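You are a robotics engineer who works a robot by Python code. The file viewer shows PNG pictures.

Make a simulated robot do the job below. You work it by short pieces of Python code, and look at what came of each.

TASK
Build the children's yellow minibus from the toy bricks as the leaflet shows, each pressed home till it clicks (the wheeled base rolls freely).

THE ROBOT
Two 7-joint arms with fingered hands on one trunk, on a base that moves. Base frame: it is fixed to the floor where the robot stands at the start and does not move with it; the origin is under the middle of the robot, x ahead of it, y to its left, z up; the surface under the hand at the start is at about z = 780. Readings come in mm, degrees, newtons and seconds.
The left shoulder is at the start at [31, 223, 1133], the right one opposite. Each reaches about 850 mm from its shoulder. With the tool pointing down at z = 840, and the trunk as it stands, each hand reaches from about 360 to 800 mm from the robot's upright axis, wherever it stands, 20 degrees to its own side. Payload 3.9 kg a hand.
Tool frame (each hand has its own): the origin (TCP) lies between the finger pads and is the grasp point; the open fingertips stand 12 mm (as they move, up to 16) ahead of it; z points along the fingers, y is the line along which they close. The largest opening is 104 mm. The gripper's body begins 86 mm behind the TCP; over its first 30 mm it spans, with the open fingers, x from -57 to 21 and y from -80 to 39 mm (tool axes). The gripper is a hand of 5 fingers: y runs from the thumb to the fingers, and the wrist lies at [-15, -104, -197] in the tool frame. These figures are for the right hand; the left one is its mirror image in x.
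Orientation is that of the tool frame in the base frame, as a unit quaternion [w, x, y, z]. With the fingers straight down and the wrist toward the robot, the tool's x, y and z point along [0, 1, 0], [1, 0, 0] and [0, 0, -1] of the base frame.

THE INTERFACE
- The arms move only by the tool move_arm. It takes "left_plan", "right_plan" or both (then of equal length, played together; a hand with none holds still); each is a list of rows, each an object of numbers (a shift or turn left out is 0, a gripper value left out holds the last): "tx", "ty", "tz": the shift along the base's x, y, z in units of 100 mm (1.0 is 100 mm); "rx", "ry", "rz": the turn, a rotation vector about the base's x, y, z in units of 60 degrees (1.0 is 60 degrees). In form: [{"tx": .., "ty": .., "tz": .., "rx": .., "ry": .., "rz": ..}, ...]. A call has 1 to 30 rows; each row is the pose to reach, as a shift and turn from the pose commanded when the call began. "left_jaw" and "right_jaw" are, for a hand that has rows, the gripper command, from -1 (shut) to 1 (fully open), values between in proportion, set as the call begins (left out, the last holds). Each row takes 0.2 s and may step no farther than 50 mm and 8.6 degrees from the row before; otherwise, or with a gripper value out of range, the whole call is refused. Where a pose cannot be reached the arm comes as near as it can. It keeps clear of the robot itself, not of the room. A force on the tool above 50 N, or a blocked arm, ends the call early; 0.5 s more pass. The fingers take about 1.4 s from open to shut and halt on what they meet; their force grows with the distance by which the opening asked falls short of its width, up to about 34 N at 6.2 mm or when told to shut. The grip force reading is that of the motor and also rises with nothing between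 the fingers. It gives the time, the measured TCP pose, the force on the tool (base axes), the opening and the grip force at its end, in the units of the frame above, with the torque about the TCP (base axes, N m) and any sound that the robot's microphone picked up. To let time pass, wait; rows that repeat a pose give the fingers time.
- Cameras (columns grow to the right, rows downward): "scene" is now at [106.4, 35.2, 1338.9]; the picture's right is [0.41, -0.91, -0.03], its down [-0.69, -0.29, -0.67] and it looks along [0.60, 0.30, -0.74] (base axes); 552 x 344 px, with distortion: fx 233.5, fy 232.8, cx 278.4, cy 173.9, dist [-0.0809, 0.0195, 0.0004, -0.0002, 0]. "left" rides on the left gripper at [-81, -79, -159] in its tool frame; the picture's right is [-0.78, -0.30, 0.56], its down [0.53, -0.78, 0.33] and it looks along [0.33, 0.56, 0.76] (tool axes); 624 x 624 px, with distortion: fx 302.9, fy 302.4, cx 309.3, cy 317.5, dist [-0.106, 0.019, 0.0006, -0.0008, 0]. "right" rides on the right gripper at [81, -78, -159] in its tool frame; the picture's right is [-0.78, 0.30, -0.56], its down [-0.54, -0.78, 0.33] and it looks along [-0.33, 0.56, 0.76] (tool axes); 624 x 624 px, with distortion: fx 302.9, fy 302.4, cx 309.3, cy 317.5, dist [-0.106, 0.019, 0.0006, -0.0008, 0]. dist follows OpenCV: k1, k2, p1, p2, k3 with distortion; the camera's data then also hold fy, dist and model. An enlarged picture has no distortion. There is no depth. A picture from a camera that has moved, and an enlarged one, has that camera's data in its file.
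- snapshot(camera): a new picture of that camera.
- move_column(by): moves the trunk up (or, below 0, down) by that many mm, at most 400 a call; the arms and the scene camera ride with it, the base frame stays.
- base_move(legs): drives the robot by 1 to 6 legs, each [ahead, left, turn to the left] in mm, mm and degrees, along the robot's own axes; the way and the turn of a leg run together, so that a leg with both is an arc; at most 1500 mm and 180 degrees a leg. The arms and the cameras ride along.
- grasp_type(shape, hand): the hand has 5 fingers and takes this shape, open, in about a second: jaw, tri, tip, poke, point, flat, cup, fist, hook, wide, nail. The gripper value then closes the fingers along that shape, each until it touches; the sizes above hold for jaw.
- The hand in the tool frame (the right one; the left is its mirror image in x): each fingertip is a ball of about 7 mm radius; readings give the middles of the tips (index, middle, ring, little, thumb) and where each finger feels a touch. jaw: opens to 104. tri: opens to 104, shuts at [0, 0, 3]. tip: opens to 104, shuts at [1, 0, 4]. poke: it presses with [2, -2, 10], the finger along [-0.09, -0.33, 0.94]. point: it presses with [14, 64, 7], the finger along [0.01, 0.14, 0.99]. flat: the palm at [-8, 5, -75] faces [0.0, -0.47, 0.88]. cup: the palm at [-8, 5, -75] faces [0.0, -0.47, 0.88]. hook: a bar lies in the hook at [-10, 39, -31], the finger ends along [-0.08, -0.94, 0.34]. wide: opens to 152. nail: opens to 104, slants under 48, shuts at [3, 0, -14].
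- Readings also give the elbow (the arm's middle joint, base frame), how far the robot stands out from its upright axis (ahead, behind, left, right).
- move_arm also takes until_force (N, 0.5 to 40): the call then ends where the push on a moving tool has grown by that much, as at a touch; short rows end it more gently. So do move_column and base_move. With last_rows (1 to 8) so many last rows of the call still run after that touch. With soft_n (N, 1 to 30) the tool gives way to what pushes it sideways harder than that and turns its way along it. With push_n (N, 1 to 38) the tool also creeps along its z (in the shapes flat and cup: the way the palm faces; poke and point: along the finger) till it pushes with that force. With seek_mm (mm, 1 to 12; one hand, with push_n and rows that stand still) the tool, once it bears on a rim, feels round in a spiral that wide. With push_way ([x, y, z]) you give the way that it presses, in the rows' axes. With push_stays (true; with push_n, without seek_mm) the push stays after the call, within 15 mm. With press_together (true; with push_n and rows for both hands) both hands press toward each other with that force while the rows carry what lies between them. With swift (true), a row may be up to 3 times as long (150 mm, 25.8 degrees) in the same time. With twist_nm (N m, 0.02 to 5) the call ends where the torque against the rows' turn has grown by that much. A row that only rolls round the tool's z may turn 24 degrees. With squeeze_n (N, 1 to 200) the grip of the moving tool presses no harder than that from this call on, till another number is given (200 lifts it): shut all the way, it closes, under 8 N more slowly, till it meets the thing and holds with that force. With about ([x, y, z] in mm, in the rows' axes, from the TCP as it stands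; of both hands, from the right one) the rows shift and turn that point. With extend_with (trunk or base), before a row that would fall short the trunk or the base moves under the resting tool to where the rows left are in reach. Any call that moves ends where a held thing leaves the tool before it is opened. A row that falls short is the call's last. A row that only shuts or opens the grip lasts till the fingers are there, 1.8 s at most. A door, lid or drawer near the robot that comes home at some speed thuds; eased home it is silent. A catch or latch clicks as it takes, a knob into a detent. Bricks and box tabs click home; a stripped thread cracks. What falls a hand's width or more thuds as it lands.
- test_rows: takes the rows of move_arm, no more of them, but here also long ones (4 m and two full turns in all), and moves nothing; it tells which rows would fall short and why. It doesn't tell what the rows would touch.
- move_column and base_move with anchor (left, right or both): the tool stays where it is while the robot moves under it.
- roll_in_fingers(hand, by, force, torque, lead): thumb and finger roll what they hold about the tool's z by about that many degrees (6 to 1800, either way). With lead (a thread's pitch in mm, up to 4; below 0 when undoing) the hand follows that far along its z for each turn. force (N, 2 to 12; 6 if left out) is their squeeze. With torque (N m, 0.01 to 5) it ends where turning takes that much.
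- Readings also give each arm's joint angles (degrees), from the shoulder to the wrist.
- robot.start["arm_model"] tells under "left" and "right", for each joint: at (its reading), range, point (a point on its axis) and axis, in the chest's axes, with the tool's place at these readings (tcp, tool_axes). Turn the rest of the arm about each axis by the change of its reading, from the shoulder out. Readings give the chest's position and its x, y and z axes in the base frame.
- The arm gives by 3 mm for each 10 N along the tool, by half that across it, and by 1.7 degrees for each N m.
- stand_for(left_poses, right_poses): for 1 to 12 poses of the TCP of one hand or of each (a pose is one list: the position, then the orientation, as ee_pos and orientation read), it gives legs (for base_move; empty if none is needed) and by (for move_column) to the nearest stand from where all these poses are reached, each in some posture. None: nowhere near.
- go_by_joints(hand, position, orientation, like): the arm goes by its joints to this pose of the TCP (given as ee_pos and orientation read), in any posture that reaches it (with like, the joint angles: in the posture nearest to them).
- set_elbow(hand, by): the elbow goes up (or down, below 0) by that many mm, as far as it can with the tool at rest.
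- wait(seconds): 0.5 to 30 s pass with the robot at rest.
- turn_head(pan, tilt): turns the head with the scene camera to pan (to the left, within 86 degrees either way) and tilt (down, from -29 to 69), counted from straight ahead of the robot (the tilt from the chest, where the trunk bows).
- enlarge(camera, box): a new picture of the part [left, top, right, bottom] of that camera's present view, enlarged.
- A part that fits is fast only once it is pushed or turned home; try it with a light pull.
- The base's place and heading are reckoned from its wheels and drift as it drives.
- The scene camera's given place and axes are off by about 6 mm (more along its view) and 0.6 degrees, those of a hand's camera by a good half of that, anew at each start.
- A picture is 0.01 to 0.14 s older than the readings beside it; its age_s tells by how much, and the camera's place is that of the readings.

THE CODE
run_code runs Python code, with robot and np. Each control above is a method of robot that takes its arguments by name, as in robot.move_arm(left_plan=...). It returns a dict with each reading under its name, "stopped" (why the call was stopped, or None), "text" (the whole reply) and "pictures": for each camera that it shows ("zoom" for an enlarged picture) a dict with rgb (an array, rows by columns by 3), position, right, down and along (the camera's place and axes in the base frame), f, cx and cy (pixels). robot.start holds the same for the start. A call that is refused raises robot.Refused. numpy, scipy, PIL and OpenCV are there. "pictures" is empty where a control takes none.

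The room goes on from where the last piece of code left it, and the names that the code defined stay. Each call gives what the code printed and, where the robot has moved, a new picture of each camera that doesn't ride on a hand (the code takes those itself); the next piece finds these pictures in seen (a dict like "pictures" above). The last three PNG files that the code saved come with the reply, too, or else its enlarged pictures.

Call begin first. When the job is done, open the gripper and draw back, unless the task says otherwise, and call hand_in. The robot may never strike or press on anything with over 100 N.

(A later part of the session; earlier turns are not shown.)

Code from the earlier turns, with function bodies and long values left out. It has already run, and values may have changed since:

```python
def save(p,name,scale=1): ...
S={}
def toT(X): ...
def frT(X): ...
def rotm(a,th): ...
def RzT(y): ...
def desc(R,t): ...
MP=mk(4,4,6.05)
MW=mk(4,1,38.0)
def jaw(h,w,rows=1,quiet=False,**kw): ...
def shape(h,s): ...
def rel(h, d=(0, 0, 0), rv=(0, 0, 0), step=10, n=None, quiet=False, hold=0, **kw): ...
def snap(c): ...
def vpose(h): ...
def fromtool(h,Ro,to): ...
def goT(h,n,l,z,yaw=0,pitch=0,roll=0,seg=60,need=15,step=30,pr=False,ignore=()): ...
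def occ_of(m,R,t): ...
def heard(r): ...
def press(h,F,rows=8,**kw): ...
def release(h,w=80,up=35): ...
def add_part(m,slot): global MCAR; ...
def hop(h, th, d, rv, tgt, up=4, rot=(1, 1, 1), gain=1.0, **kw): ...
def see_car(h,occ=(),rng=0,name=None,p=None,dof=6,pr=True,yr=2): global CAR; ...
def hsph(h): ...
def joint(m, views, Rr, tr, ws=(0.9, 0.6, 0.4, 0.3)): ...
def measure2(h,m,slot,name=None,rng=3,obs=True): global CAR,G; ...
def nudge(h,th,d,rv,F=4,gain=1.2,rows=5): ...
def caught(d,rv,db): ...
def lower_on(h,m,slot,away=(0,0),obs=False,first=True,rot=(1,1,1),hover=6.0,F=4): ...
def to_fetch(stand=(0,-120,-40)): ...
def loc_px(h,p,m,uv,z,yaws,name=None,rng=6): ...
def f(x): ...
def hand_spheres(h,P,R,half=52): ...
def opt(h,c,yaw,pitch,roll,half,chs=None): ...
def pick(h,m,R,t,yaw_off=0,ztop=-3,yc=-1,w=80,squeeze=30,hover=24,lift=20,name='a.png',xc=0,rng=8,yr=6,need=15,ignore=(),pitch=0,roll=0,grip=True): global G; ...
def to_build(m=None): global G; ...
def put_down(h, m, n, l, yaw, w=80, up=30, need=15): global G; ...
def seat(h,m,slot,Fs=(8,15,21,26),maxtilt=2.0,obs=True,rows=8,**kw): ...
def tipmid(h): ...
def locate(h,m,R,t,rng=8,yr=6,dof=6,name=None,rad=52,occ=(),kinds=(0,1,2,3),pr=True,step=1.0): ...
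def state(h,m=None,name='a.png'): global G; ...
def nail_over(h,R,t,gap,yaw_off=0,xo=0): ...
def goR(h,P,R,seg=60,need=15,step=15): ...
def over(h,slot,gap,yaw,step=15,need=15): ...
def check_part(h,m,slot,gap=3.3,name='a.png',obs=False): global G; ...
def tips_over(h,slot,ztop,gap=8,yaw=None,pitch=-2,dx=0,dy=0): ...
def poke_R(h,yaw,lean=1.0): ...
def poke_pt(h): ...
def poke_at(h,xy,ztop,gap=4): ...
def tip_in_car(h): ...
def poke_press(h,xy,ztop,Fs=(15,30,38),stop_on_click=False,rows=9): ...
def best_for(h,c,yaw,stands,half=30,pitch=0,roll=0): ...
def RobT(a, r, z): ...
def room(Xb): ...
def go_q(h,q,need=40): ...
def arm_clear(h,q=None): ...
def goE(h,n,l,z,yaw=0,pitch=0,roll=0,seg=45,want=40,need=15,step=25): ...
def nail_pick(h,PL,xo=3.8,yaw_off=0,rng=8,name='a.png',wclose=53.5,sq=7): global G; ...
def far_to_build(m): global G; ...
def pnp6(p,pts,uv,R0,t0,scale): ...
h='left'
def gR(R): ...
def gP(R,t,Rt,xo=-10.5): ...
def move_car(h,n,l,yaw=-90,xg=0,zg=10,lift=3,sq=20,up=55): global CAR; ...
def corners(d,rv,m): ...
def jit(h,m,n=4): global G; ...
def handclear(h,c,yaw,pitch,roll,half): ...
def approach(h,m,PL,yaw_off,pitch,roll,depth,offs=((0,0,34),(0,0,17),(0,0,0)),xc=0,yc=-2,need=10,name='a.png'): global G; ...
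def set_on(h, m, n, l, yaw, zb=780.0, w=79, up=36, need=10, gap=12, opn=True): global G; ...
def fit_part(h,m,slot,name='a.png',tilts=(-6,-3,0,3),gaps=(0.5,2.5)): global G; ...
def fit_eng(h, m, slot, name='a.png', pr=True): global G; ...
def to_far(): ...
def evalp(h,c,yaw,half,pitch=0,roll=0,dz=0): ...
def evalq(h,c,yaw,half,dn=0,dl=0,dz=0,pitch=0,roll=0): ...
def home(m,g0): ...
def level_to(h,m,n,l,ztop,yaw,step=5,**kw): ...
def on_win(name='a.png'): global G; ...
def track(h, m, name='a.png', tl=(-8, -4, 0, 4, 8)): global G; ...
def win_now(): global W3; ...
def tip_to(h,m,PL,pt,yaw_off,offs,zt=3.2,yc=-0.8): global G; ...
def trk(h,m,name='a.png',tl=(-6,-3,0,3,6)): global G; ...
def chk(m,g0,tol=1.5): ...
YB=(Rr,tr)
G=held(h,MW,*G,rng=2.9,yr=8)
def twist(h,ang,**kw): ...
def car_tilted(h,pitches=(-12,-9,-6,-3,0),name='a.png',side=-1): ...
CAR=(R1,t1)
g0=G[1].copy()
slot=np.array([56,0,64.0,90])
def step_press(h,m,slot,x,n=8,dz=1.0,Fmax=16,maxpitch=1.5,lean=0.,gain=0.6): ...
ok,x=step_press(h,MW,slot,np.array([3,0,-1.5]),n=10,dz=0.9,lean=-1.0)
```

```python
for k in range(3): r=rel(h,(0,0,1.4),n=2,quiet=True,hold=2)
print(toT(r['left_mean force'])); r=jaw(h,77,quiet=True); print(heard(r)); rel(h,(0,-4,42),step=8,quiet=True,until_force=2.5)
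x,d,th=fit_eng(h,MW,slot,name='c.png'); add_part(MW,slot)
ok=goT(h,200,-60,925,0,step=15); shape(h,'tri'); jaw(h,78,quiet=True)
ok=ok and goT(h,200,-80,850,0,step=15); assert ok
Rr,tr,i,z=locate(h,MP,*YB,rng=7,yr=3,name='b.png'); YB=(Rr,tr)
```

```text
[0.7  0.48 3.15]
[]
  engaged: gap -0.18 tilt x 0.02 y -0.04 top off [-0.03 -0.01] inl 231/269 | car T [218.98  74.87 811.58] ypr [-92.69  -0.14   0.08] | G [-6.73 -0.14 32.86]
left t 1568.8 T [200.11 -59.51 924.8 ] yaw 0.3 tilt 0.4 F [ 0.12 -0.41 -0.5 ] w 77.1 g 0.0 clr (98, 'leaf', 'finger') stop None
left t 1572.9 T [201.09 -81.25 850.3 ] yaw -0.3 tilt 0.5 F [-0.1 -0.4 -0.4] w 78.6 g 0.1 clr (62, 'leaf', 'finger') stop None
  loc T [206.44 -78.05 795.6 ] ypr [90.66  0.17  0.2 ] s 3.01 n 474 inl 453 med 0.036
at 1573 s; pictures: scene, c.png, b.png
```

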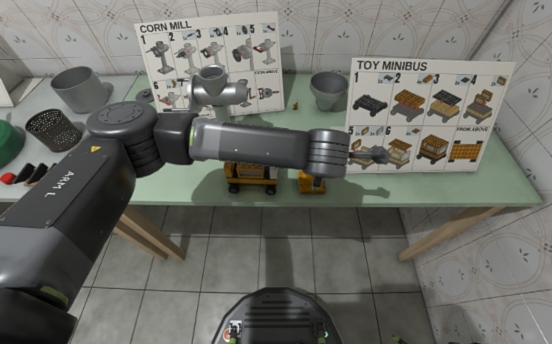

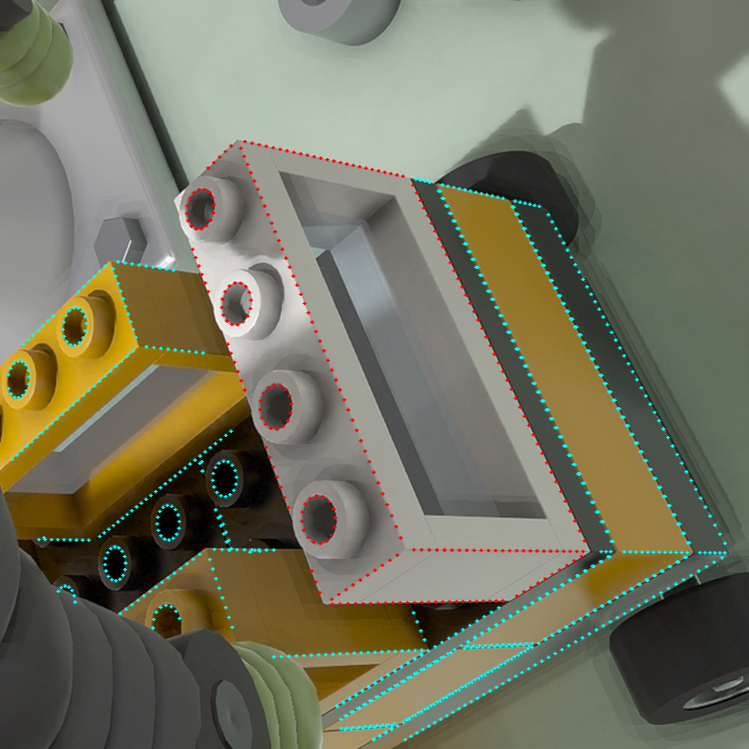

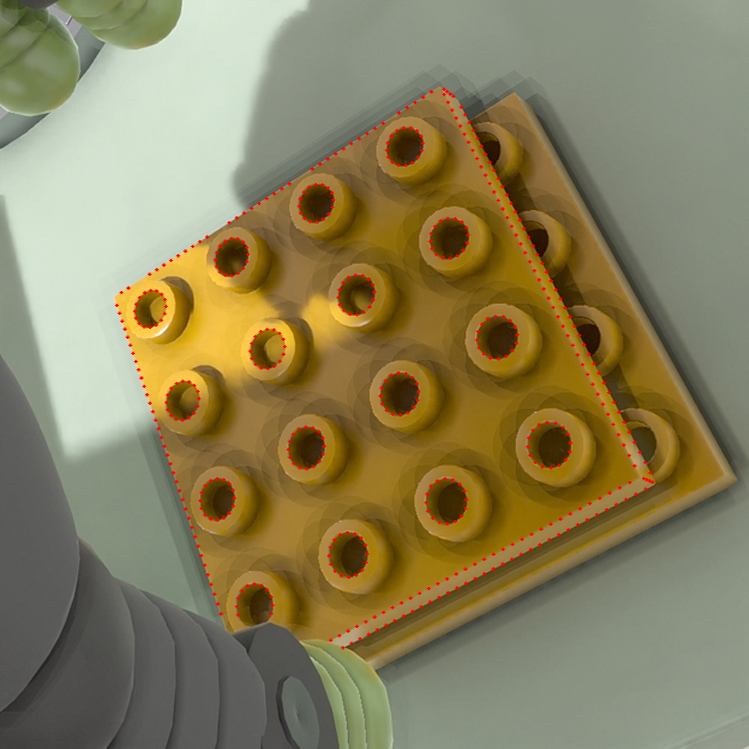

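```python
PL=approach(h,MP,YB,-90,0,0,2.8,offs=((0,0,22),(0,0,0)),yc=-2.0); assert PL
jaw(h,0,squeeze_n=12,rows=2,quiet=True); trk(h,MP,tl=(-2,0,2))
rel(h,(0,0,8),step=2,quiet=True,hold=1); jaw(h,0,squeeze_n=20,rows=2,quiet=True); trk(h,MP,tl=(-2,0,2)); g0=G[1].copy()
ok=goT(h,200,-75,915,0,step=15) and chk(MP,g0) and goT(h,205,100,915,-2,step=15) and chk(MP,g0); assert ok
see_car(h,occ=[occ_of(MP,*fromtool(h,*G))],rng=4,name='b.png')
slot=np.array([-32,0,70.4,0])
ok=over(h,slot,18,-2,step=10)
if ok: print(lower_on(h,MP,slot,F=3))
```

```text
loc T [206.82 -76.96 796.38] ypr [90.88 -0.    0.27] s 3.11 n 439 inl 403 med 0.036
   grip point in tool [-1.25 -0.9  24.85] (60, 'leaf', 'finger') (130, 'mill', 'elbow')
  loc T [205.93 -78.01 796.05] ypr [90.73  0.07  0.19] s 2.92 n 373 inl 332 med 0.04
   grip point in tool [ 1.05 -2.4   4.23] (62, 'leaf', 'finger') (128, 'mill', 'elbow')
   T [206.88 -78.23 796.12] ypr [90.79  0.14  0.16] tool [ 0.42 -1.72  1.24] [90.05  0.24  0.03] 313 355 | w 60.5 g 12.2 contacts on part [[-9.5, -32.8, -2.2], [9.0, -33.0, -3.1], [0.4, 31.0, -2.0]]
   T [205.7  -77.48 804.75] ypr [90.46  1.06  0.12] tool [ 0.44 -1.8   0.8 ] [89.74  1.2  -0.14] 328 351 | w 56.8 g 19.6 contacts on part [[-8.7, -32.7, -2.9], [8.5, -32.6, -2.9], [-0.5, 31.0, -2.2]]
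left t 1582.0 T [201.93 -75.33 913.7 ] yaw -0.2 tilt 0.3 F [ 0.12 -0.41 -0.3 ] w 54.2 g 19.4 clr (88, 'leaf', 'finger') stop None
   >> left_touch: [[-7.9, 30.6, 5.0], [9.2, 31.0, 4.0], -, -, [-0.4, -32.8, 2.9]]
   T [198.78 -72.87 912.58] ypr [89.94  1.26  0.02] tool [ 0.83 -1.87  0.88] [90.24  1.5   0.03] 342 347 | w 54.2 g 19.4 contacts on part [[-8.8, -32.4, -4.3], [8.3, -32.9, -2.9], [-1.0, 30.9, -2.1]]
left t 1586.4 T [206.5  101.27 915.  ] yaw -2.1 tilt 0.3 F [-0.23 -1.24  0.2 ] w 53.3 g 20.4 clr (60, 'mill', 'finger') stop None
   >> left_touch: [[-9.9, 29.8, 4.1], [7.8, 30.0, 4.9], -, -, [-1.2, -33.2, 3.0]]
   T [204.53 101.55 913.33] ypr [87.71  1.97  0.16] tool [-0.1  -2.1   0.62] [90.    1.67  0.13] 340 353 | w 53.3 g 20.4 contacts on part [[-9.7, -31.9, -3.7], [8.0, -32.1, -4.0], [-1.0, 31.1, -2.5]]
  car T [218.79  75.65 810.99] ypr [-92.91   0.03   0.09] n 2027 inl 1389 med 0.093
left t 1587.3 T [222.03 108.39 899.6 ] yaw -2.7 tilt 1.9 F [-0.17  0.32  0.5 ] w 53.3 g 19.9 clr (46, 'mill', 'finger') stop None
   >> left_touch: [[-10.1, 29.6, 4.6], [7.4, 30.0, 3.9], -, -, [-0.5, -33.1, 2.3]]
  err bottom xy [-1.72 -0.67] gap 16.29 rot [0.12 0.01 0.07] | [[[330, 352], [1721, 2092]]] | car T [220.18  75.5  811.57] ypr [-92.85   0.09   0.07] | G [-0.15 -2.14  0.6 ]
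  err bottom xy [ 1.04 -0.81] gap 10.93 rot [-0.3   0.08  0.1 ] | [[[329, 351], [1636, 2023]]] | car T [219.64  75.47 810.89] ypr [-92.78   0.    -0.03] | G [-0.17 -2.15  0.58]
  err bottom xy [-0.55  0.67] gap 5.99 rot [-0.34  0.1   0.11] | [[[313, 338], [1590, 2003]]] | car T [219.41  75.42 809.78] ypr [-92.83   0.07  -0.01] | G [-0.2  -2.18  0.52]
  err bottom xy [-0.7 -0.6] gap 5.86 rot [-0.02  1.5  -0.63] | [[[307, 329], [1572, 1982]]] | car T [219.34  74.41 812.05] ypr [-92.88   0.     0.11] | G [ 0.25 -2.28  0.68]
  err bottom xy [-0.15  0.55] gap 6.42 rot [ 0.13  0.48 -0.2 ] | [[[304, 330], [1581, 1998]]] | car T [220.47  75.6  811.27] ypr [-92.91   0.04   0.08] | G [ 0.27 -2.27  0.71]
left t 1593.5 T [224.27 107.28 886.5 ] yaw -2.7 tilt 0.8 F [0.49 0.07 1.3 ] w 53.6 g 19.9 clr (47, 'mill', 'finger') stop stopped in row 5 (left hand): the force on the tool changed by as much as was asked; the commanded pose now lies on the row's line, as far along as the tool got
   >> left_touch: [[-8.6, 29.4, 4.2], [8.2, 30.5, 3.7], -, -, [0.0, -33.6, 2.5]]
  err bottom xy [-0.61  0.53] gap 4.67 rot [-0.06  0.18 -0.13] | [[[302, 328], [1545, 1963]]] | car T [220.17  75.1  810.82] ypr [-92.84   0.03   0.06] | G [ 0.24 -2.3   0.57]
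  nudge F [ 0.61 -0.34  4.1 ] None []
  err bottom xy [ 0.14 -0.14] gap 3.88 rot [0.18 0.43 0.04] | [[[304, 330], [1460, 1731]]] | car T [219.98  74.73 811.91] ypr [-92.7    0.04   0.1 ] | G [ 0.14 -2.22  0.42]
  nudge F [0.49 0.07 2.8 ] None []
  err bottom xy [ 0.15 -0.13] gap 3.83 rot [0.2  0.46 0.05] | [[[301, 331], [1442, 1729]]] | car T [219.85  74.69 811.95] ypr [-92.76   0.04   0.09] | G [ 0.17 -2.24  0.43]
  nudge F [-0.18  0.1   2.8 ] None []
  err bottom xy [ 0.15 -0.16] gap 3.84 rot [0.19 0.51 0.08] | [[[304, 325], [1601, 1974]]] | car T [219.89  74.7  811.97] ypr [-92.76   0.03   0.1 ] | G [ 0.15 -2.25  0.42]
False
at 1599 s; pictures: scene, b.png, a.png
```

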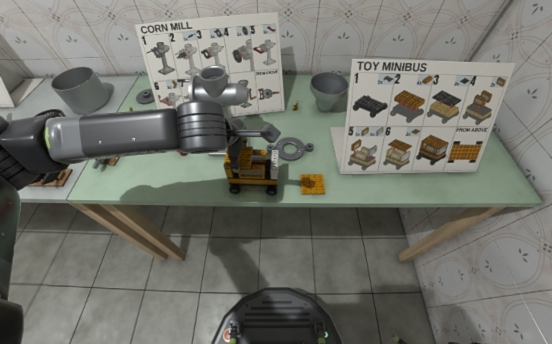

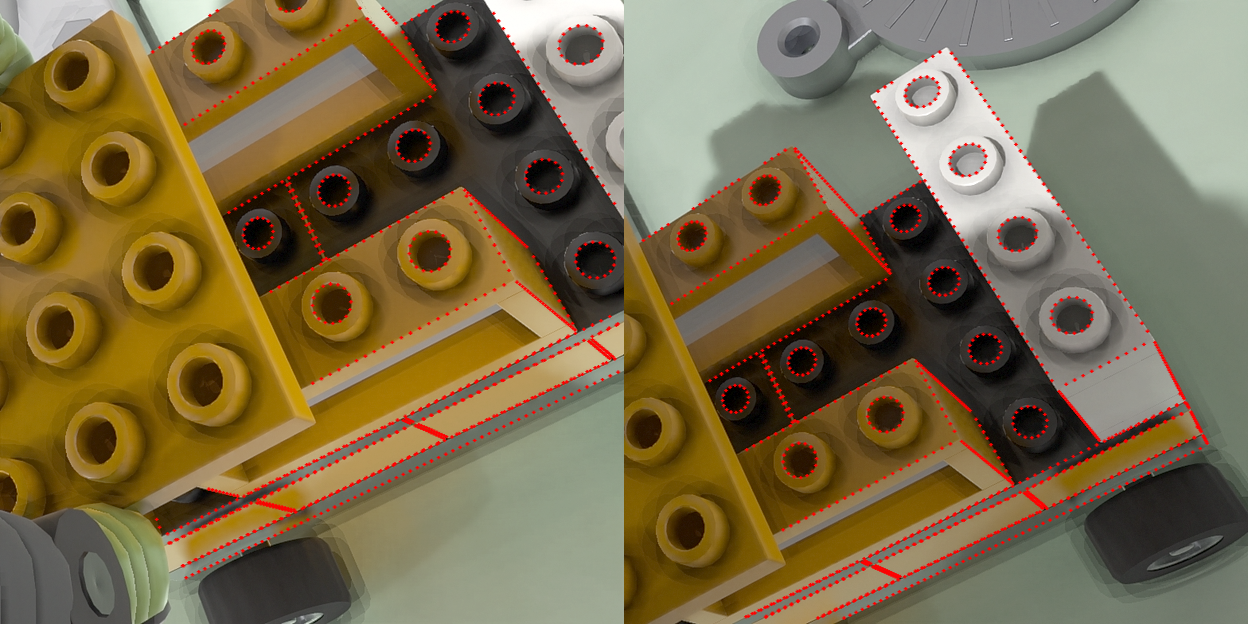

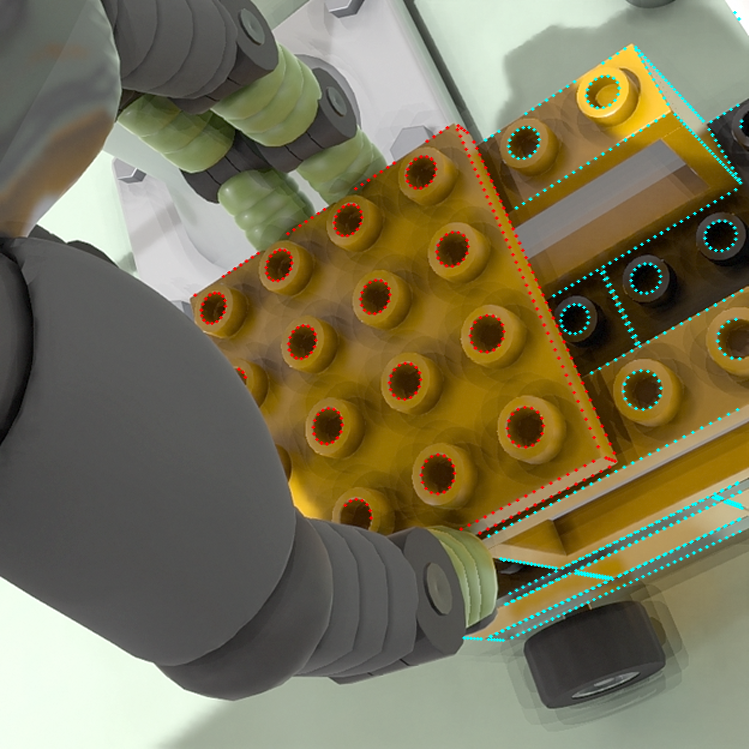

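```python
jaw(h,0,squeeze_n=30,rows=3,quiet=True)
for F in (7,13):
    r=press(h,F,7); Rh,th,d,rv,db=measure2(h,MP,slot,obs=False,name='a.png'); corners(d,rv,MP)
    if heard(r) or r['stopped'] or np.abs(db[:2]).max()>0.8 or G[1][2]<-2: break
```

```text
press 7 F [0.02 0.06 5.5 ] tq [ 0.    0.01 -0.02] stop None []
  err bottom xy [ 0.14 -0.13] gap 3.56 rot [0.25 0.37 0.04] | [[[301, 325], [1420, 1717]]] | car T [219.25  74.69 812.35] ypr [-92.72   0.15   0.04] | G [ 0.3  -2.24 -0.05]
  corner gaps [3.49, 3.21, 3.62, 3.9]
  press 13 F [-1.58  0.27 11.35] tq [ 0.02  0.08 -0.05] stop None []
  err bottom xy [ 0.13 -0.11] gap 3.30 rot [0.13 0.47 0.06] | [[[298, 317], [1428, 1721]]] | car T [220.08  73.38 810.82] ypr [-92.88   0.04   0.06] | G [ 0.31 -2.44 -0.95]
  corner gaps [3.11, 2.96, 3.49, 3.64]
at 1603 s; pictures: scene, a.png
```

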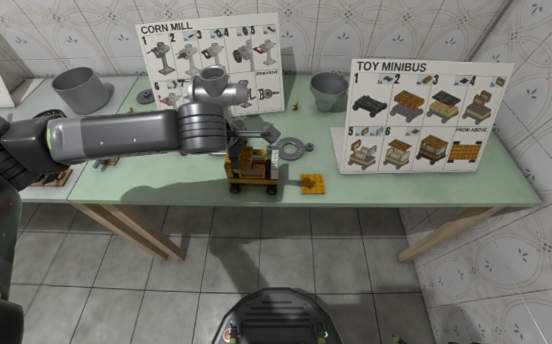

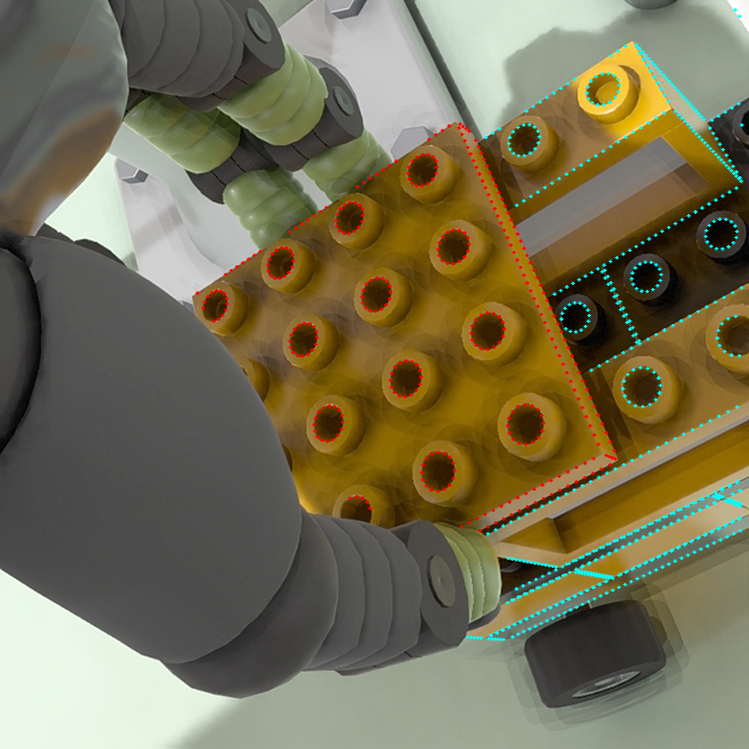

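```python
release(h,80,40)
ok=goT(h,208,105,940,-2,step=15); shape(h,'poke')
Rp=poke_R(h,-2); tgt=CAR[1]+CAR[0]@[-32,0,73.7+4.3+7+20]; P=tgt-Rp@np.array(S['left_fingertips'][0])
ok=ok and goR(h,P,Rp,step=12); assert ok
Rh,th,d,rv,db=check_part(h,MP,slot); corners(d,rv,MP)
poke_at(h,(-32,0),73.7,gap=8); see_car(h,occ=[occ_of(MP,Rh,th)],rng=2); print(tip_in_car(h))
def unload(h):
    for k in range(10):
        F=toT(S.get(h+'_mean force',S[h+'_force']))
        if F[2]<0.8: break
        r=rel(h,(np.clip(F[0]*0.5,-1.5,1.5)*(F[2]<12),np.clip(F[1]*0.5,-1.5,1.5)*(F[2]<12),min(5,0.8+F[2]*0.22)),n=2,quiet=True,hold=2); print('     unload F',toT(r[h+'_mean force']),heard(r))
def poke2(h,xy,ztop,Fs=(12,22,28),rows=8):
    poke_at(h,xy,ztop,gap=3); rel(h,(0,0,-12),step=1,until_force=2.5,quiet=True); got=False; print('     tip',tip_in_car(h))
    for F in Fs:
        r=press(h,F,rows,push_way=[0,0,-1]); print('     tip',tip_in_car(h)); got|=bool(heard(r))
        if r['stopped'] or got: break
    unload(h); rel(h,(0,0,14),step=4,quiet=True); return got
got=poke2(h,(-32,0),73.7); print('click',got)
see_car(h,occ=[occ_of(MP,Rh,th)],rng=6,yr=4)
x,d,th=fit_eng(h,MP,slot)
```

```text
eased to 3.22
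[]
left t 1608.4 T [223.29 104.85 925.1 ] yaw -2.3 tilt 0.8 F [-0.23 -0.22 -0.5 ] w 81.0 g 0.1 clr (35, 'mill', 'finger') stop None
left t 1609.2 T [208.81 104.23 941.  ] yaw -2.3 tilt 0.3 F [-0.22  0.01 -0.9 ] w 81.0 g 0.0 clr (48, 'mill', 'finger') stop None
left t 1612.5 T [214.95 108.16 917.3 ] yaw -0.9 tilt 20.0 F [-0.38 -0.48  0.3 ] w 0.0 g 0.1 clr (58, 'mill', 'finger') stop None
  err bottom xy [ 0.12 -0.25] gap 3.24 rot [0.22 0.39 0.09] | [[[305, 334], [1467, 1908]]] | car T [220.39  74.59 810.96] ypr [-92.82   0.06   0.19] | G [ 0.64 -5.25 32.03]
  corner gaps [3.15, 2.91, 3.34, 3.58]
  car T [219.47  75.41 810.99] ypr [-92.81   0.16   0.02] n 1780 inl 1240 med 0.099
[-32.47  -0.11  92.95]
left t 1616.7 T [219.83 109.37 894.9 ] yaw -1.1 tilt 19.8 F [-0.05 -0.09  1.1 ] w 0.0 g 0.1 clr (55, 'mill', 'finger') stop stopped in row 11 (left hand): the force on the tool changed by as much as was asked; the commanded pose now lies on the row's line, as far along as the tool got
   >> left_touch: [[-0.5, 0.9, 6.8], -, -, -, -]
     tip [-33.33   0.51  80.33]
  press 12 F [-1.48 -0.03 10.3 ] tq [ 0.01 -0.04  0.  ] stop None []
     tip [-32.75   0.76  79.64]
  press 22 F [-3.27  0.33 19.25] tq [-0.   -0.11  0.  ] stop None []
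     tip [-30.51   0.86  78.47]
  press 28 F [-4.89  0.09 26.41] tq [ 0.01 -0.11  0.  ] stop None ['heard: click']
     tip [-30.88   0.13  77.29]
     unload F [-4.66  0.33 18.44] []
     unload F [-2.83  0.17 10.65] []
     unload F [-1.23  0.4   5.16] []
     unload F [0.2  0.07 3.21] []
     unload F [1.44 0.26 2.24] []
     unload F [ 0.41 -0.03  0.56] []
click True
  car T [218.92  76.79 811.74] ypr [-92.85  -0.05   0.15] n 1742 inl 1227 med 0.099
  engaged: gap 0.10 tilt x -0.08 y 0.26 top off [0.03 0.01] inl 230/313 | car T [218.92  76.79 811.72] ypr [-92.85  -0.06   0.13] | G [ 0.31 -6.42 23.38]
at 1631 s; pictures: scene, a.png
```

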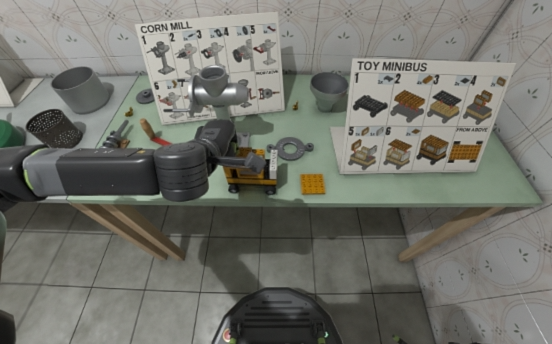

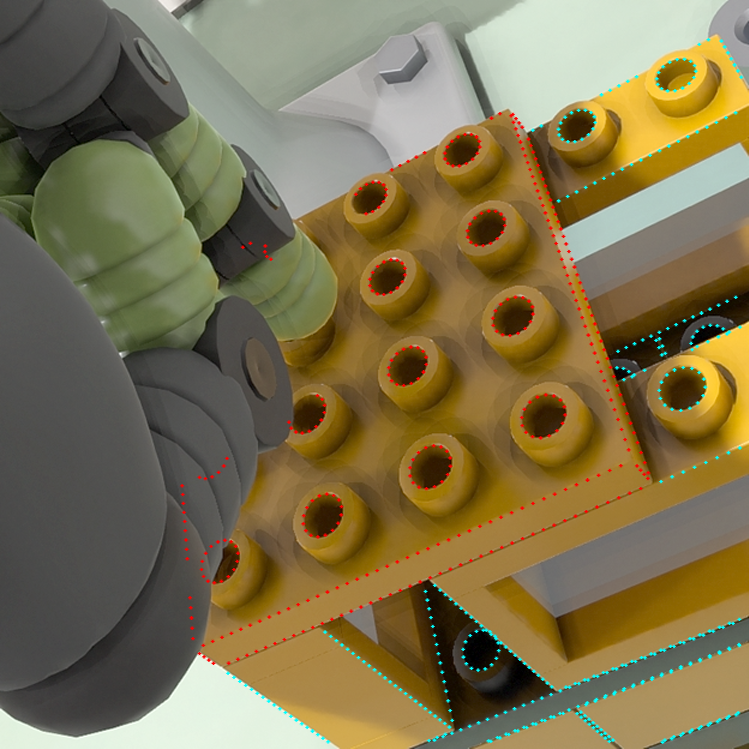

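```python
add_part(MP,slot)
rel(h,(0,0,25),step=10,quiet=True)
ok=goT(h,200,-70,935,0,step=18); shape(h,'nail'); jaw(h,58,quiet=True,squeeze_n=7)
ok=ok and goT(h,203,-88,840,0,step=15); assert ok
Rr,tr,i,z=locate(h,MP,RzT(0.3),frT([208,-86,785.8]),rng=7,yr=3,name='b.png'); YA=(Rr,tr)
ok=nail_pick(h,YA,yaw_off=0,rng=2.9); print(ok)
```

```text
left t 1636.7 T [199.46 -69.64 935.6 ] yaw 0.1 tilt 0.4 F [0.41 0.12 1.  ] w 0.0 g 0.1 clr (112, 'leaf', 'finger') stop None
left t 1642.4 T [204.28 -86.87 839.8 ] yaw 0.1 tilt 0.1 F [ 0.13 -0.18  0.  ] w 57.9 g 0.1 clr (56, 'leaf', 'finger') stop None
  loc T [205.6  -85.25 785.41] ypr [ 0.99 -0.13 -0.05] s 2.77 n 446 inl 436 med 0.032
  loc T [205.6  -85.26 785.38] ypr [ 0.99 -0.11  0.01] s 3.20 n 447 inl 440 med 0.034
  in tool [ 5.45 -0.58 20.2 ] [ 0.32 -0.27  0.01] 348 355
  in tool [ 3.84 -0.76  5.19] [-0.17  0.3  -0.18] 284 315
  arm (128, 'mill', 'elbow')
left t 1647.9 T [203.87 -88.24 783.5 ] yaw 1.0 tilt 0.5 F [-0.1  -0.18  2.  ] w 57.8 g 0.1 clr (49, 'leaf', 'finger') stop stopped in row 10 (left hand): the force on the tool changed by as much as was asked; the commanded pose now lies on the row's line, as far along as the tool got
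   >> left_touch: [[0.0, 31.5, -3.0], -, -, -, [0.1, -32.2, -3.3]]
  press 3 F [-0.29 -0.51  2.36] tq [-0.01  0.    0.  ] stop None []
  w 58.5 g 0.1 Fz 2.36 tips [-0.1, 35.8, -6.6] [-0.1, -36.6, -6.7] touch ([0.4, 31.8, -2.7], [1.3, -32.4, -1.7]) None
  held: t [ 2.85 -0.54 -2.99] ypr [-0.24  0.42 -0.1 ] n 318 inl 292 med 0.046
   top z 785.2
  w 58.1 g 4.7 Fz 3.57 tips [-0.2, 34.4, -5.5] [-0.5, -36.5, -6.8] touch ([0.0, 31.2, -1.5], [0.4, -32.0, -3.0]) None
  held: t [ 2.93 -0.59 -1.97] ypr [-0.17  0.5   0.  ] n 315 inl 283 med 0.041
   top z 786.1
  w 57.3 g 7.3 Fz 2.67 tips [0.1, 32.8, -6.8] [-0.5, -35.0, -8.6] touch ([3.8, 31.4, 0.9], [2.5, -32.4, -0.6]) None
  held: t [ 2.52 -0.77 -0.55] ypr [-0.13  0.5  -0.05] n 311 inl 286 med 0.043
   top z 784.7
  w 57.2 g 7.0 Fz 0.09 tips [-0.9, 33.5, -7.0] [-0.3, -33.7, -8.0] touch ([3.1, 32.0, 0.7], [3.2, -32.4, 0.5]) None
  held: t [ 2.5  -0.51 -0.54] ypr [-0.3   0.66  0.41] n 306 inl 278 med 0.039
   top z 784.8
  w 57.2 g 7.6 Fz -0.12 tips [-0.9, 33.5, -7.0] [-0.3, -33.7, -8.0] touch ([4.4, 31.7, -0.2], [3.6, -31.4, 1.6]) None
  held: t [ 2.42 -0.53 -0.55] ypr [-0.27  0.76  2.31] n 305 inl 280 med 0.035
   top z 787.5
  w 57.2 g 7.0 Fz 0.51 tips [-0.9, 33.5, -7.0] [-0.3, -33.7, -8.0] touch ([3.5, 31.7, 0.8], [2.8, -32.8, 0.4]) None
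  held: t [ 2.31 -0.61 -0.67] ypr [-0.24  0.85  2.81] n 311 inl 293 med 0.034
   top z 789.5
  w 57.2 g 7.0 Fz 0.26 tips [-0.9, 33.5, -7.0] [-0.3, -33.7, -8.0] touch ([4.2, 31.7, -0.7], [3.5, -31.9, 1.3]) None
  held: t [ 2.28 -0.64 -0.72] ypr [-0.24  0.84  2.8 ] n 313 inl 289 med 0.037
   top z 793.9
True
at 1656 s; pictures: scene, b.png, a.png
```

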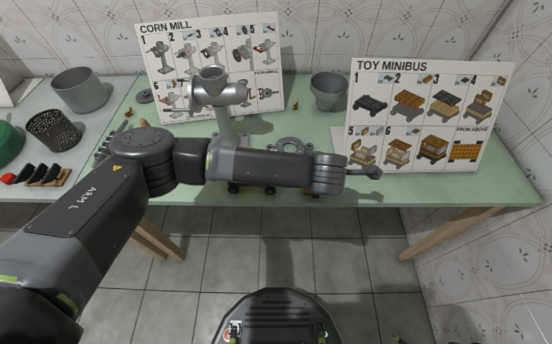

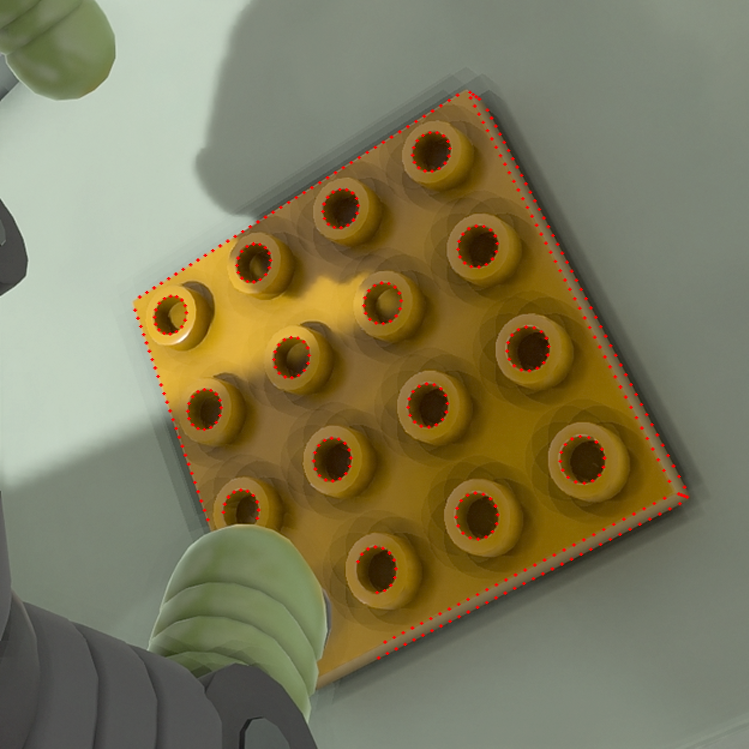

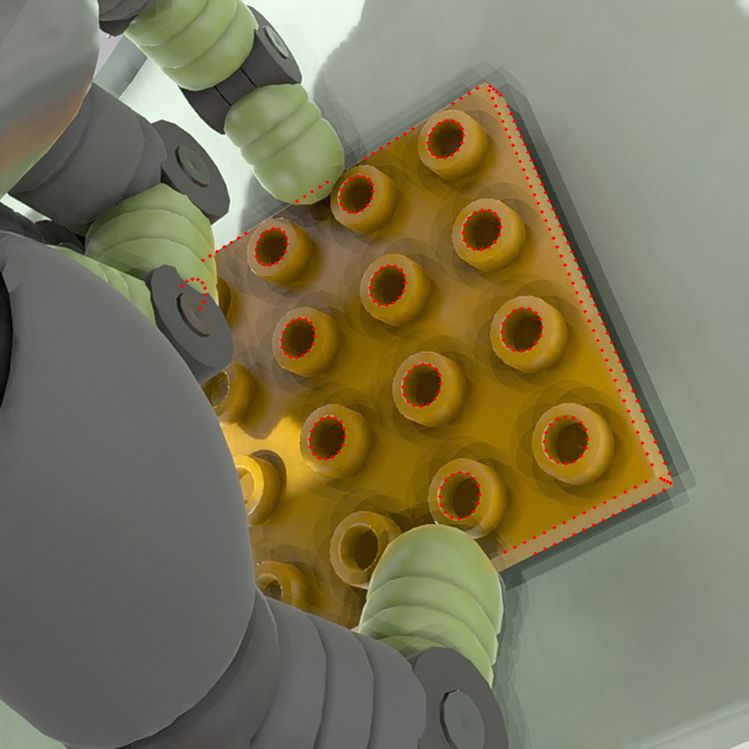

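```python
import inspect
h='left'
slot=np.array([32,0,70.4,0])
print(G)
```

```text
(array([[-0.  ,  1.  , -0.05],
       [ 1.  ,  0.  ,  0.01],
       [ 0.01, -0.05, -1.  ]]), array([ 2.28, -0.64, -0.72]))
at 1656 s; pictures: none, as the robot has not moved
```

```python
g0=G[1].copy()
rel(h,(0,0,40),step=8)
ok=chk(MP,g0)
if ok:
    rel(h,(0,0,75),step=8)
    ok=chk(MP,g0)
print(ok)
p=snap(h); save(p,'b.png')
```

```text
left t 1657.7 T [204.52 -88.72 833.5 ] yaw 1.0 tilt 0.6 F [ 0.79 -0.43  0.5 ] w 57.2 g 7.5 clr (55, 'leaf', 'finger') stop None
   >> left_touch: [[3.9, 32.0, -0.2], -, -, -, [2.3, -31.9, 0.9]]
   T [204.33 -85.29 833.13] ypr [0.84 0.27 3.45] tool [ 2.29 -0.59 -0.69] [-0.25  0.76  3.27] 301 313 | w 57.2 g 7.5 contacts on part [[32.6, 1.7, -0.2], [-31.3, -0.2, -2.0]]
left t 1660.1 T [203.65 -88.24 907.5 ] yaw 1.3 tilt 0.3 F [ 0.33 -0.64  0.1 ] w 56.9 g 7.2 clr (73, 'leaf', 'finger') stop None
   >> left_touch: [[4.9, 33.0, 0.1], -, -, -, [2.8, -31.9, 0.5]]
   T [203.67 -85.6  907.19] ypr [ 2.39 -0.02  4.11] tool [ 2.19 -0.68 -1.03] [1.2  0.13 3.86] 312 324 | w 56.9 g 7.2 contacts on part [[33.7, 1.9, -1.2], [-31.2, 1.2, -1.7]]
True
at 1660 s; pictures: scene, a.png, b.png
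```

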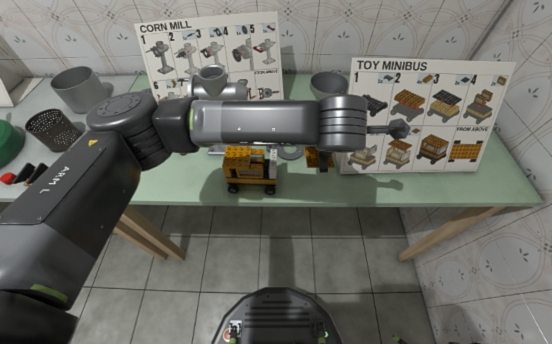

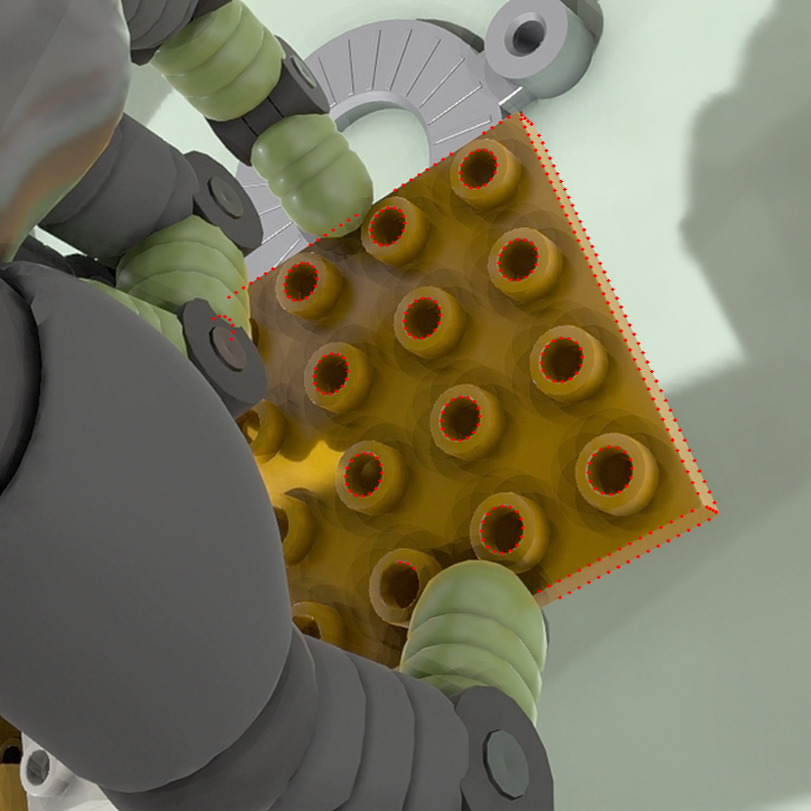

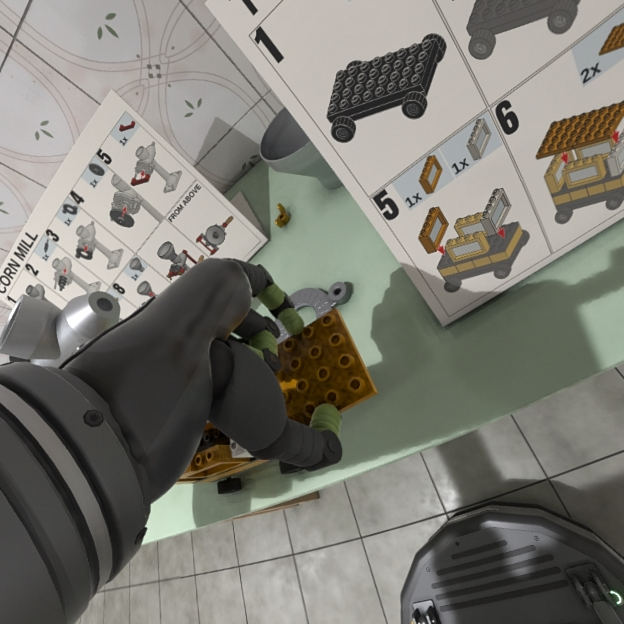

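```python
print(desc(*CAR))
ok=over(h,slot,24,yaw=-2,step=8)
ok=chk(MP,g0); print(ok)
p=snap(h); save(p,'b.png')
```

```text
T [218.92  76.79 811.72] ypr [-92.85  -0.06   0.13]
left t 1665.1 T [217.75  45.18 904.  ] yaw -4.0 tilt 3.9 F [-0.01  0.81  0.  ] w 56.9 g 7.1 clr (67, 'mill', 'finger') stop None
   >> left_touch: [[5.1, 31.9, -0.2], -, -, -, [4.7, -31.9, 0.5]]
   T [216.92  48.28 905.48] ypr [-5.15  0.11  1.23] tool [ 2.99 -0.66 -1.21] [-1.13  0.53  5.27] 297 309 | w 56.9 g 7.1 contacts on part [[32.5, 2.7, -1.0], [-31.2, 0.9, -2.1]]
True
at 1665 s; pictures: scene, a.png, b.png
```

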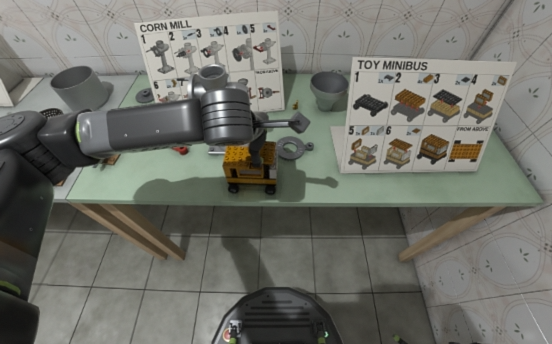

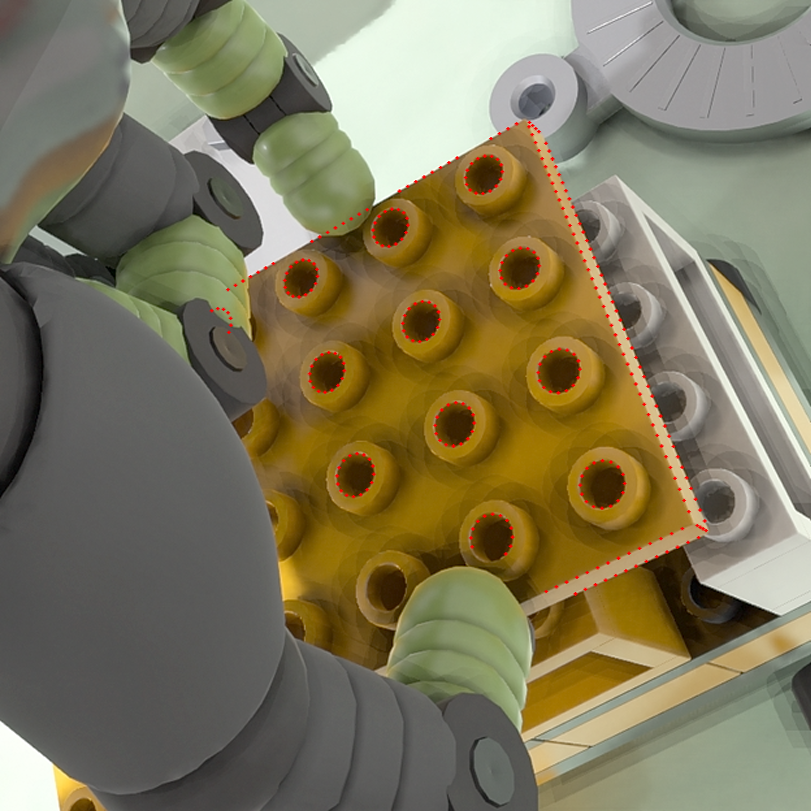

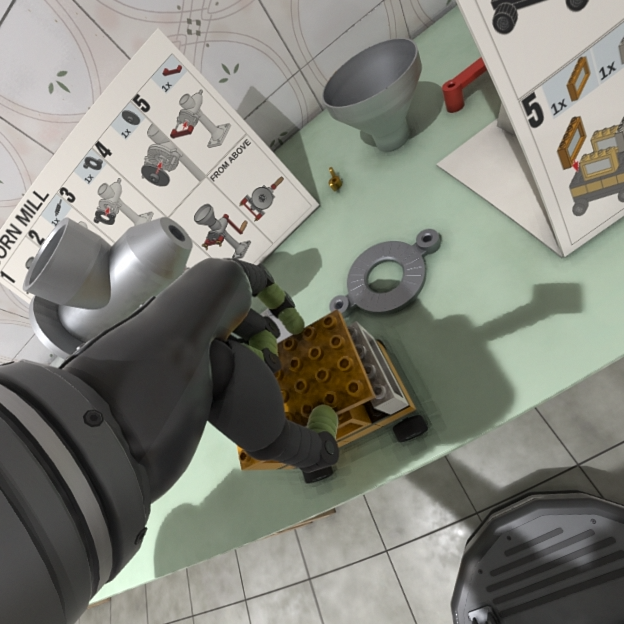

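```python
Rh,th,d,rv,db=measure2(h,MP,slot,obs=False,rng=5,name='a.png')
if np.abs(db[:2]).max()<7 and 18<d[2]<30:
    hop(h,th,d,rv,[1.8,0,12],up=0.5,until_force=3); Rh,th,d,rv,db=measure2(h,MP,slot,obs=False,name='b.png')
print(S[h+'_grip_width'],S[h+'_gripper_force'],S[h+'_touch'])
```

```text
err bottom xy [-4.01 -0.57] gap 24.42 rot [-0.11  1.35 -2.37] | [[[306, 308], [1120, 1263]]] | car T [218.77  76.16 810.63] ypr [-92.76  -0.12  -0.01] | G [ 2.99 -0.7  -1.23]
  err bottom xy [3.13 0.1 ] gap 11.52 rot [-0.18 -0.22  1.34] | [[[300, 312], [892, 1020]]] | car T [218.34  75.71 811.33] ypr [-92.85  -0.03  -0.02] | G [ 2.09 -0.67 -1.19]
56.6 6.9 [[4.5, 32.1, -0.2], None, None, None, [2.7, -32.5, 1.2]]
at 1667 s; pictures: scene, a.png, b.png
```

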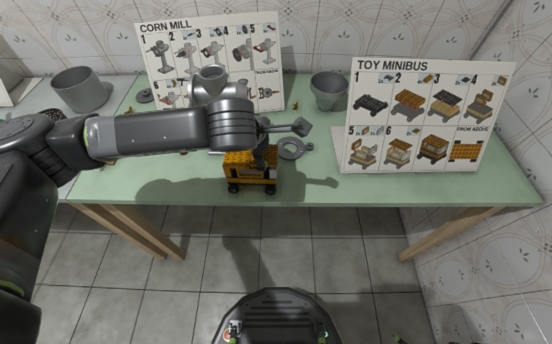

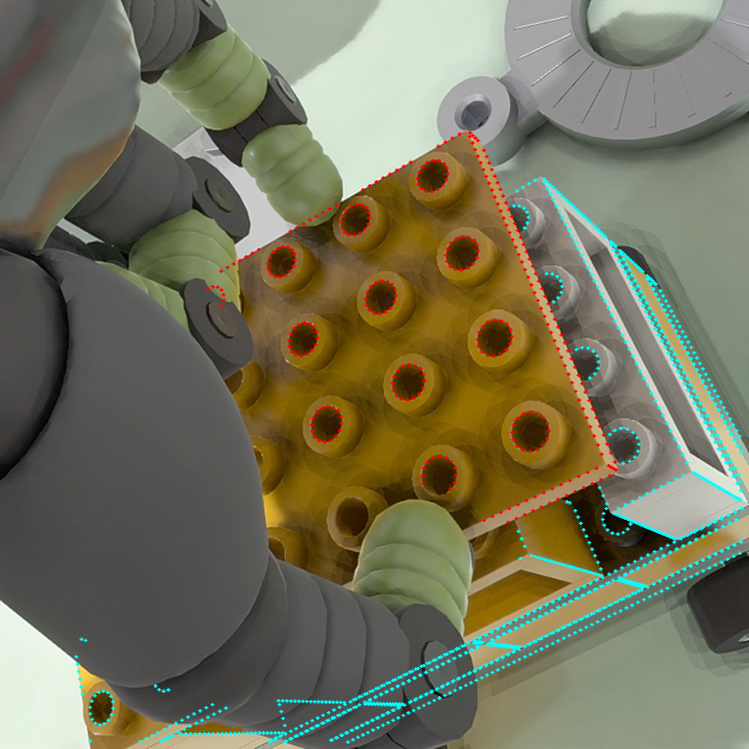

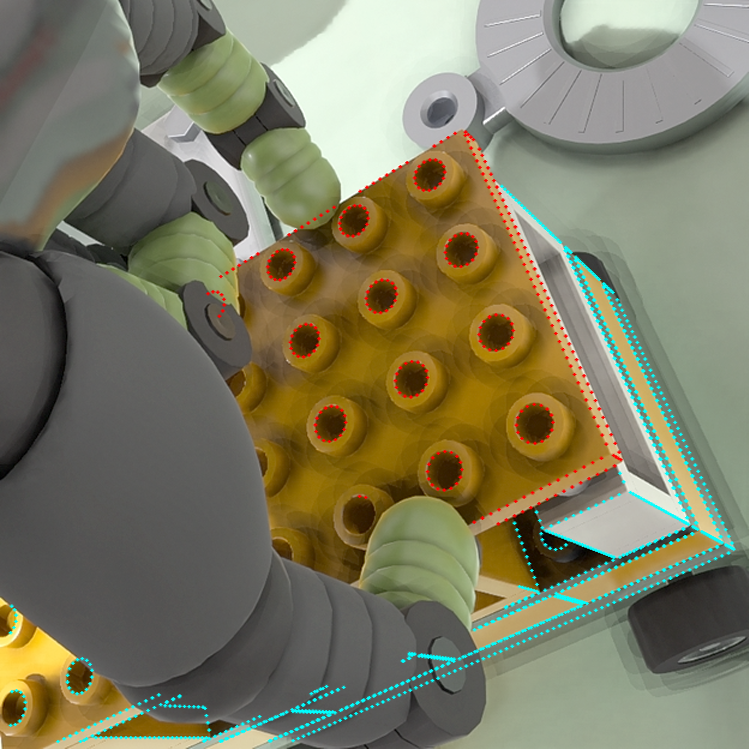

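```python
for k in range(4):
    hop(h,th,d,rv,[0.4,0,7.0],up=2,gain=0.8,until_force=3); Rh,th,d,rv,db=measure2(h,MP,slot,obs=False,name='a.png')
    if np.abs(db[:2]-[0.3,0]).max()<0.5 and abs(rv[2])<0.7: break
print(S[h+'_grip_width'],S[h+'_gripper_force'],S[h+'_touch'])
```

```text
err bottom xy [1.24 0.38] gap 7.29 rot [-0.16  0.29 -0.24] | [[[293, 309], [935, 1075]]] | car T [219.76  77.06 810.07] ypr [-92.99   0.03  -0.08] | G [ 2.55 -0.61 -1.22]
  err bottom xy [0.26 0.25] gap 7.59 rot [-0.19  0.26 -0.22] | [[[311, 317], [990, 1118]]] | car T [219.68  77.87 810.65] ypr [-92.84  -0.04  -0.  ] | G [ 2.49 -0.68 -1.3 ]
56.6 7.1 [[5.2, 31.5, -0.4], None, None, None, [4.1, -32.3, 1.2]]
at 1669 s; pictures: scene, a.png
```

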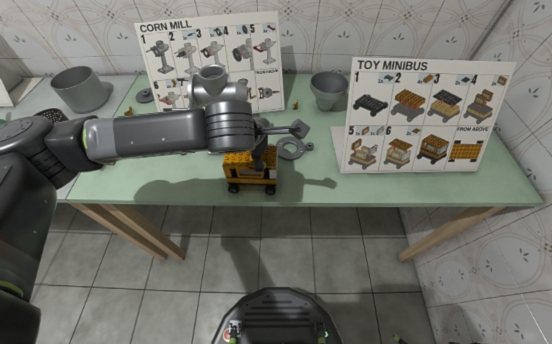

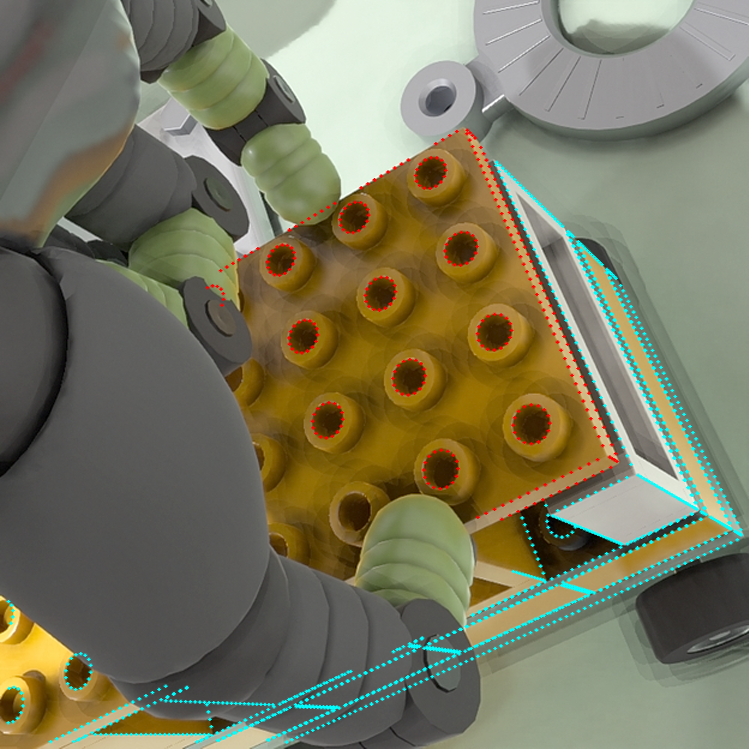

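```python
r=rel(h,(0,0,-5.5),step=1,until_force=2,quiet=True); print(S['stopped'],S[h+'_force'],heard(S))
Rh,th,d,rv,db=measure2(h,MP,slot,obs=False,name='a.png')
print(S[h+'_grip_width'],S[h+'_gripper_force'],S[h+'_touch'])
```

```text
left t 1670.7 T [218.97  43.03 883.6 ] yaw -2.7 tilt 5.2 F [-0.25  0.37  0.8 ] w 56.6 g 7.3 clr (72, 'mill', 'finger') stop stopped in row 6 (left hand): the force on the tool changed by as much as was asked; the commanded pose now lies on the row's line, as far along as the tool got
   >> left_touch: [[4.4, 32.7, -0.4], -, -, -, [3.9, -31.4, 0.4]]
stopped in row 6 (left hand): the force on the tool changed by as much as was asked; the commanded pose now lies on the row's line, as far along as the tool got [-0.4, 0.2, 0.8] []
  err bottom xy [ 0.04 -0.05] gap 3.66 rot [-0.11 -0.26 -0.02] | [[[313, 317], [922, 1014]]] | car T [219.72  78.43 810.73] ypr [-92.81   0.08   0.05] | G [ 2.55 -0.76 -1.4 ]
56.6 7.3 [[4.4, 32.7, -0.4], None, None, None, [3.9, -31.4, 0.4]]
at 1671 s; pictures: scene, a.png
```

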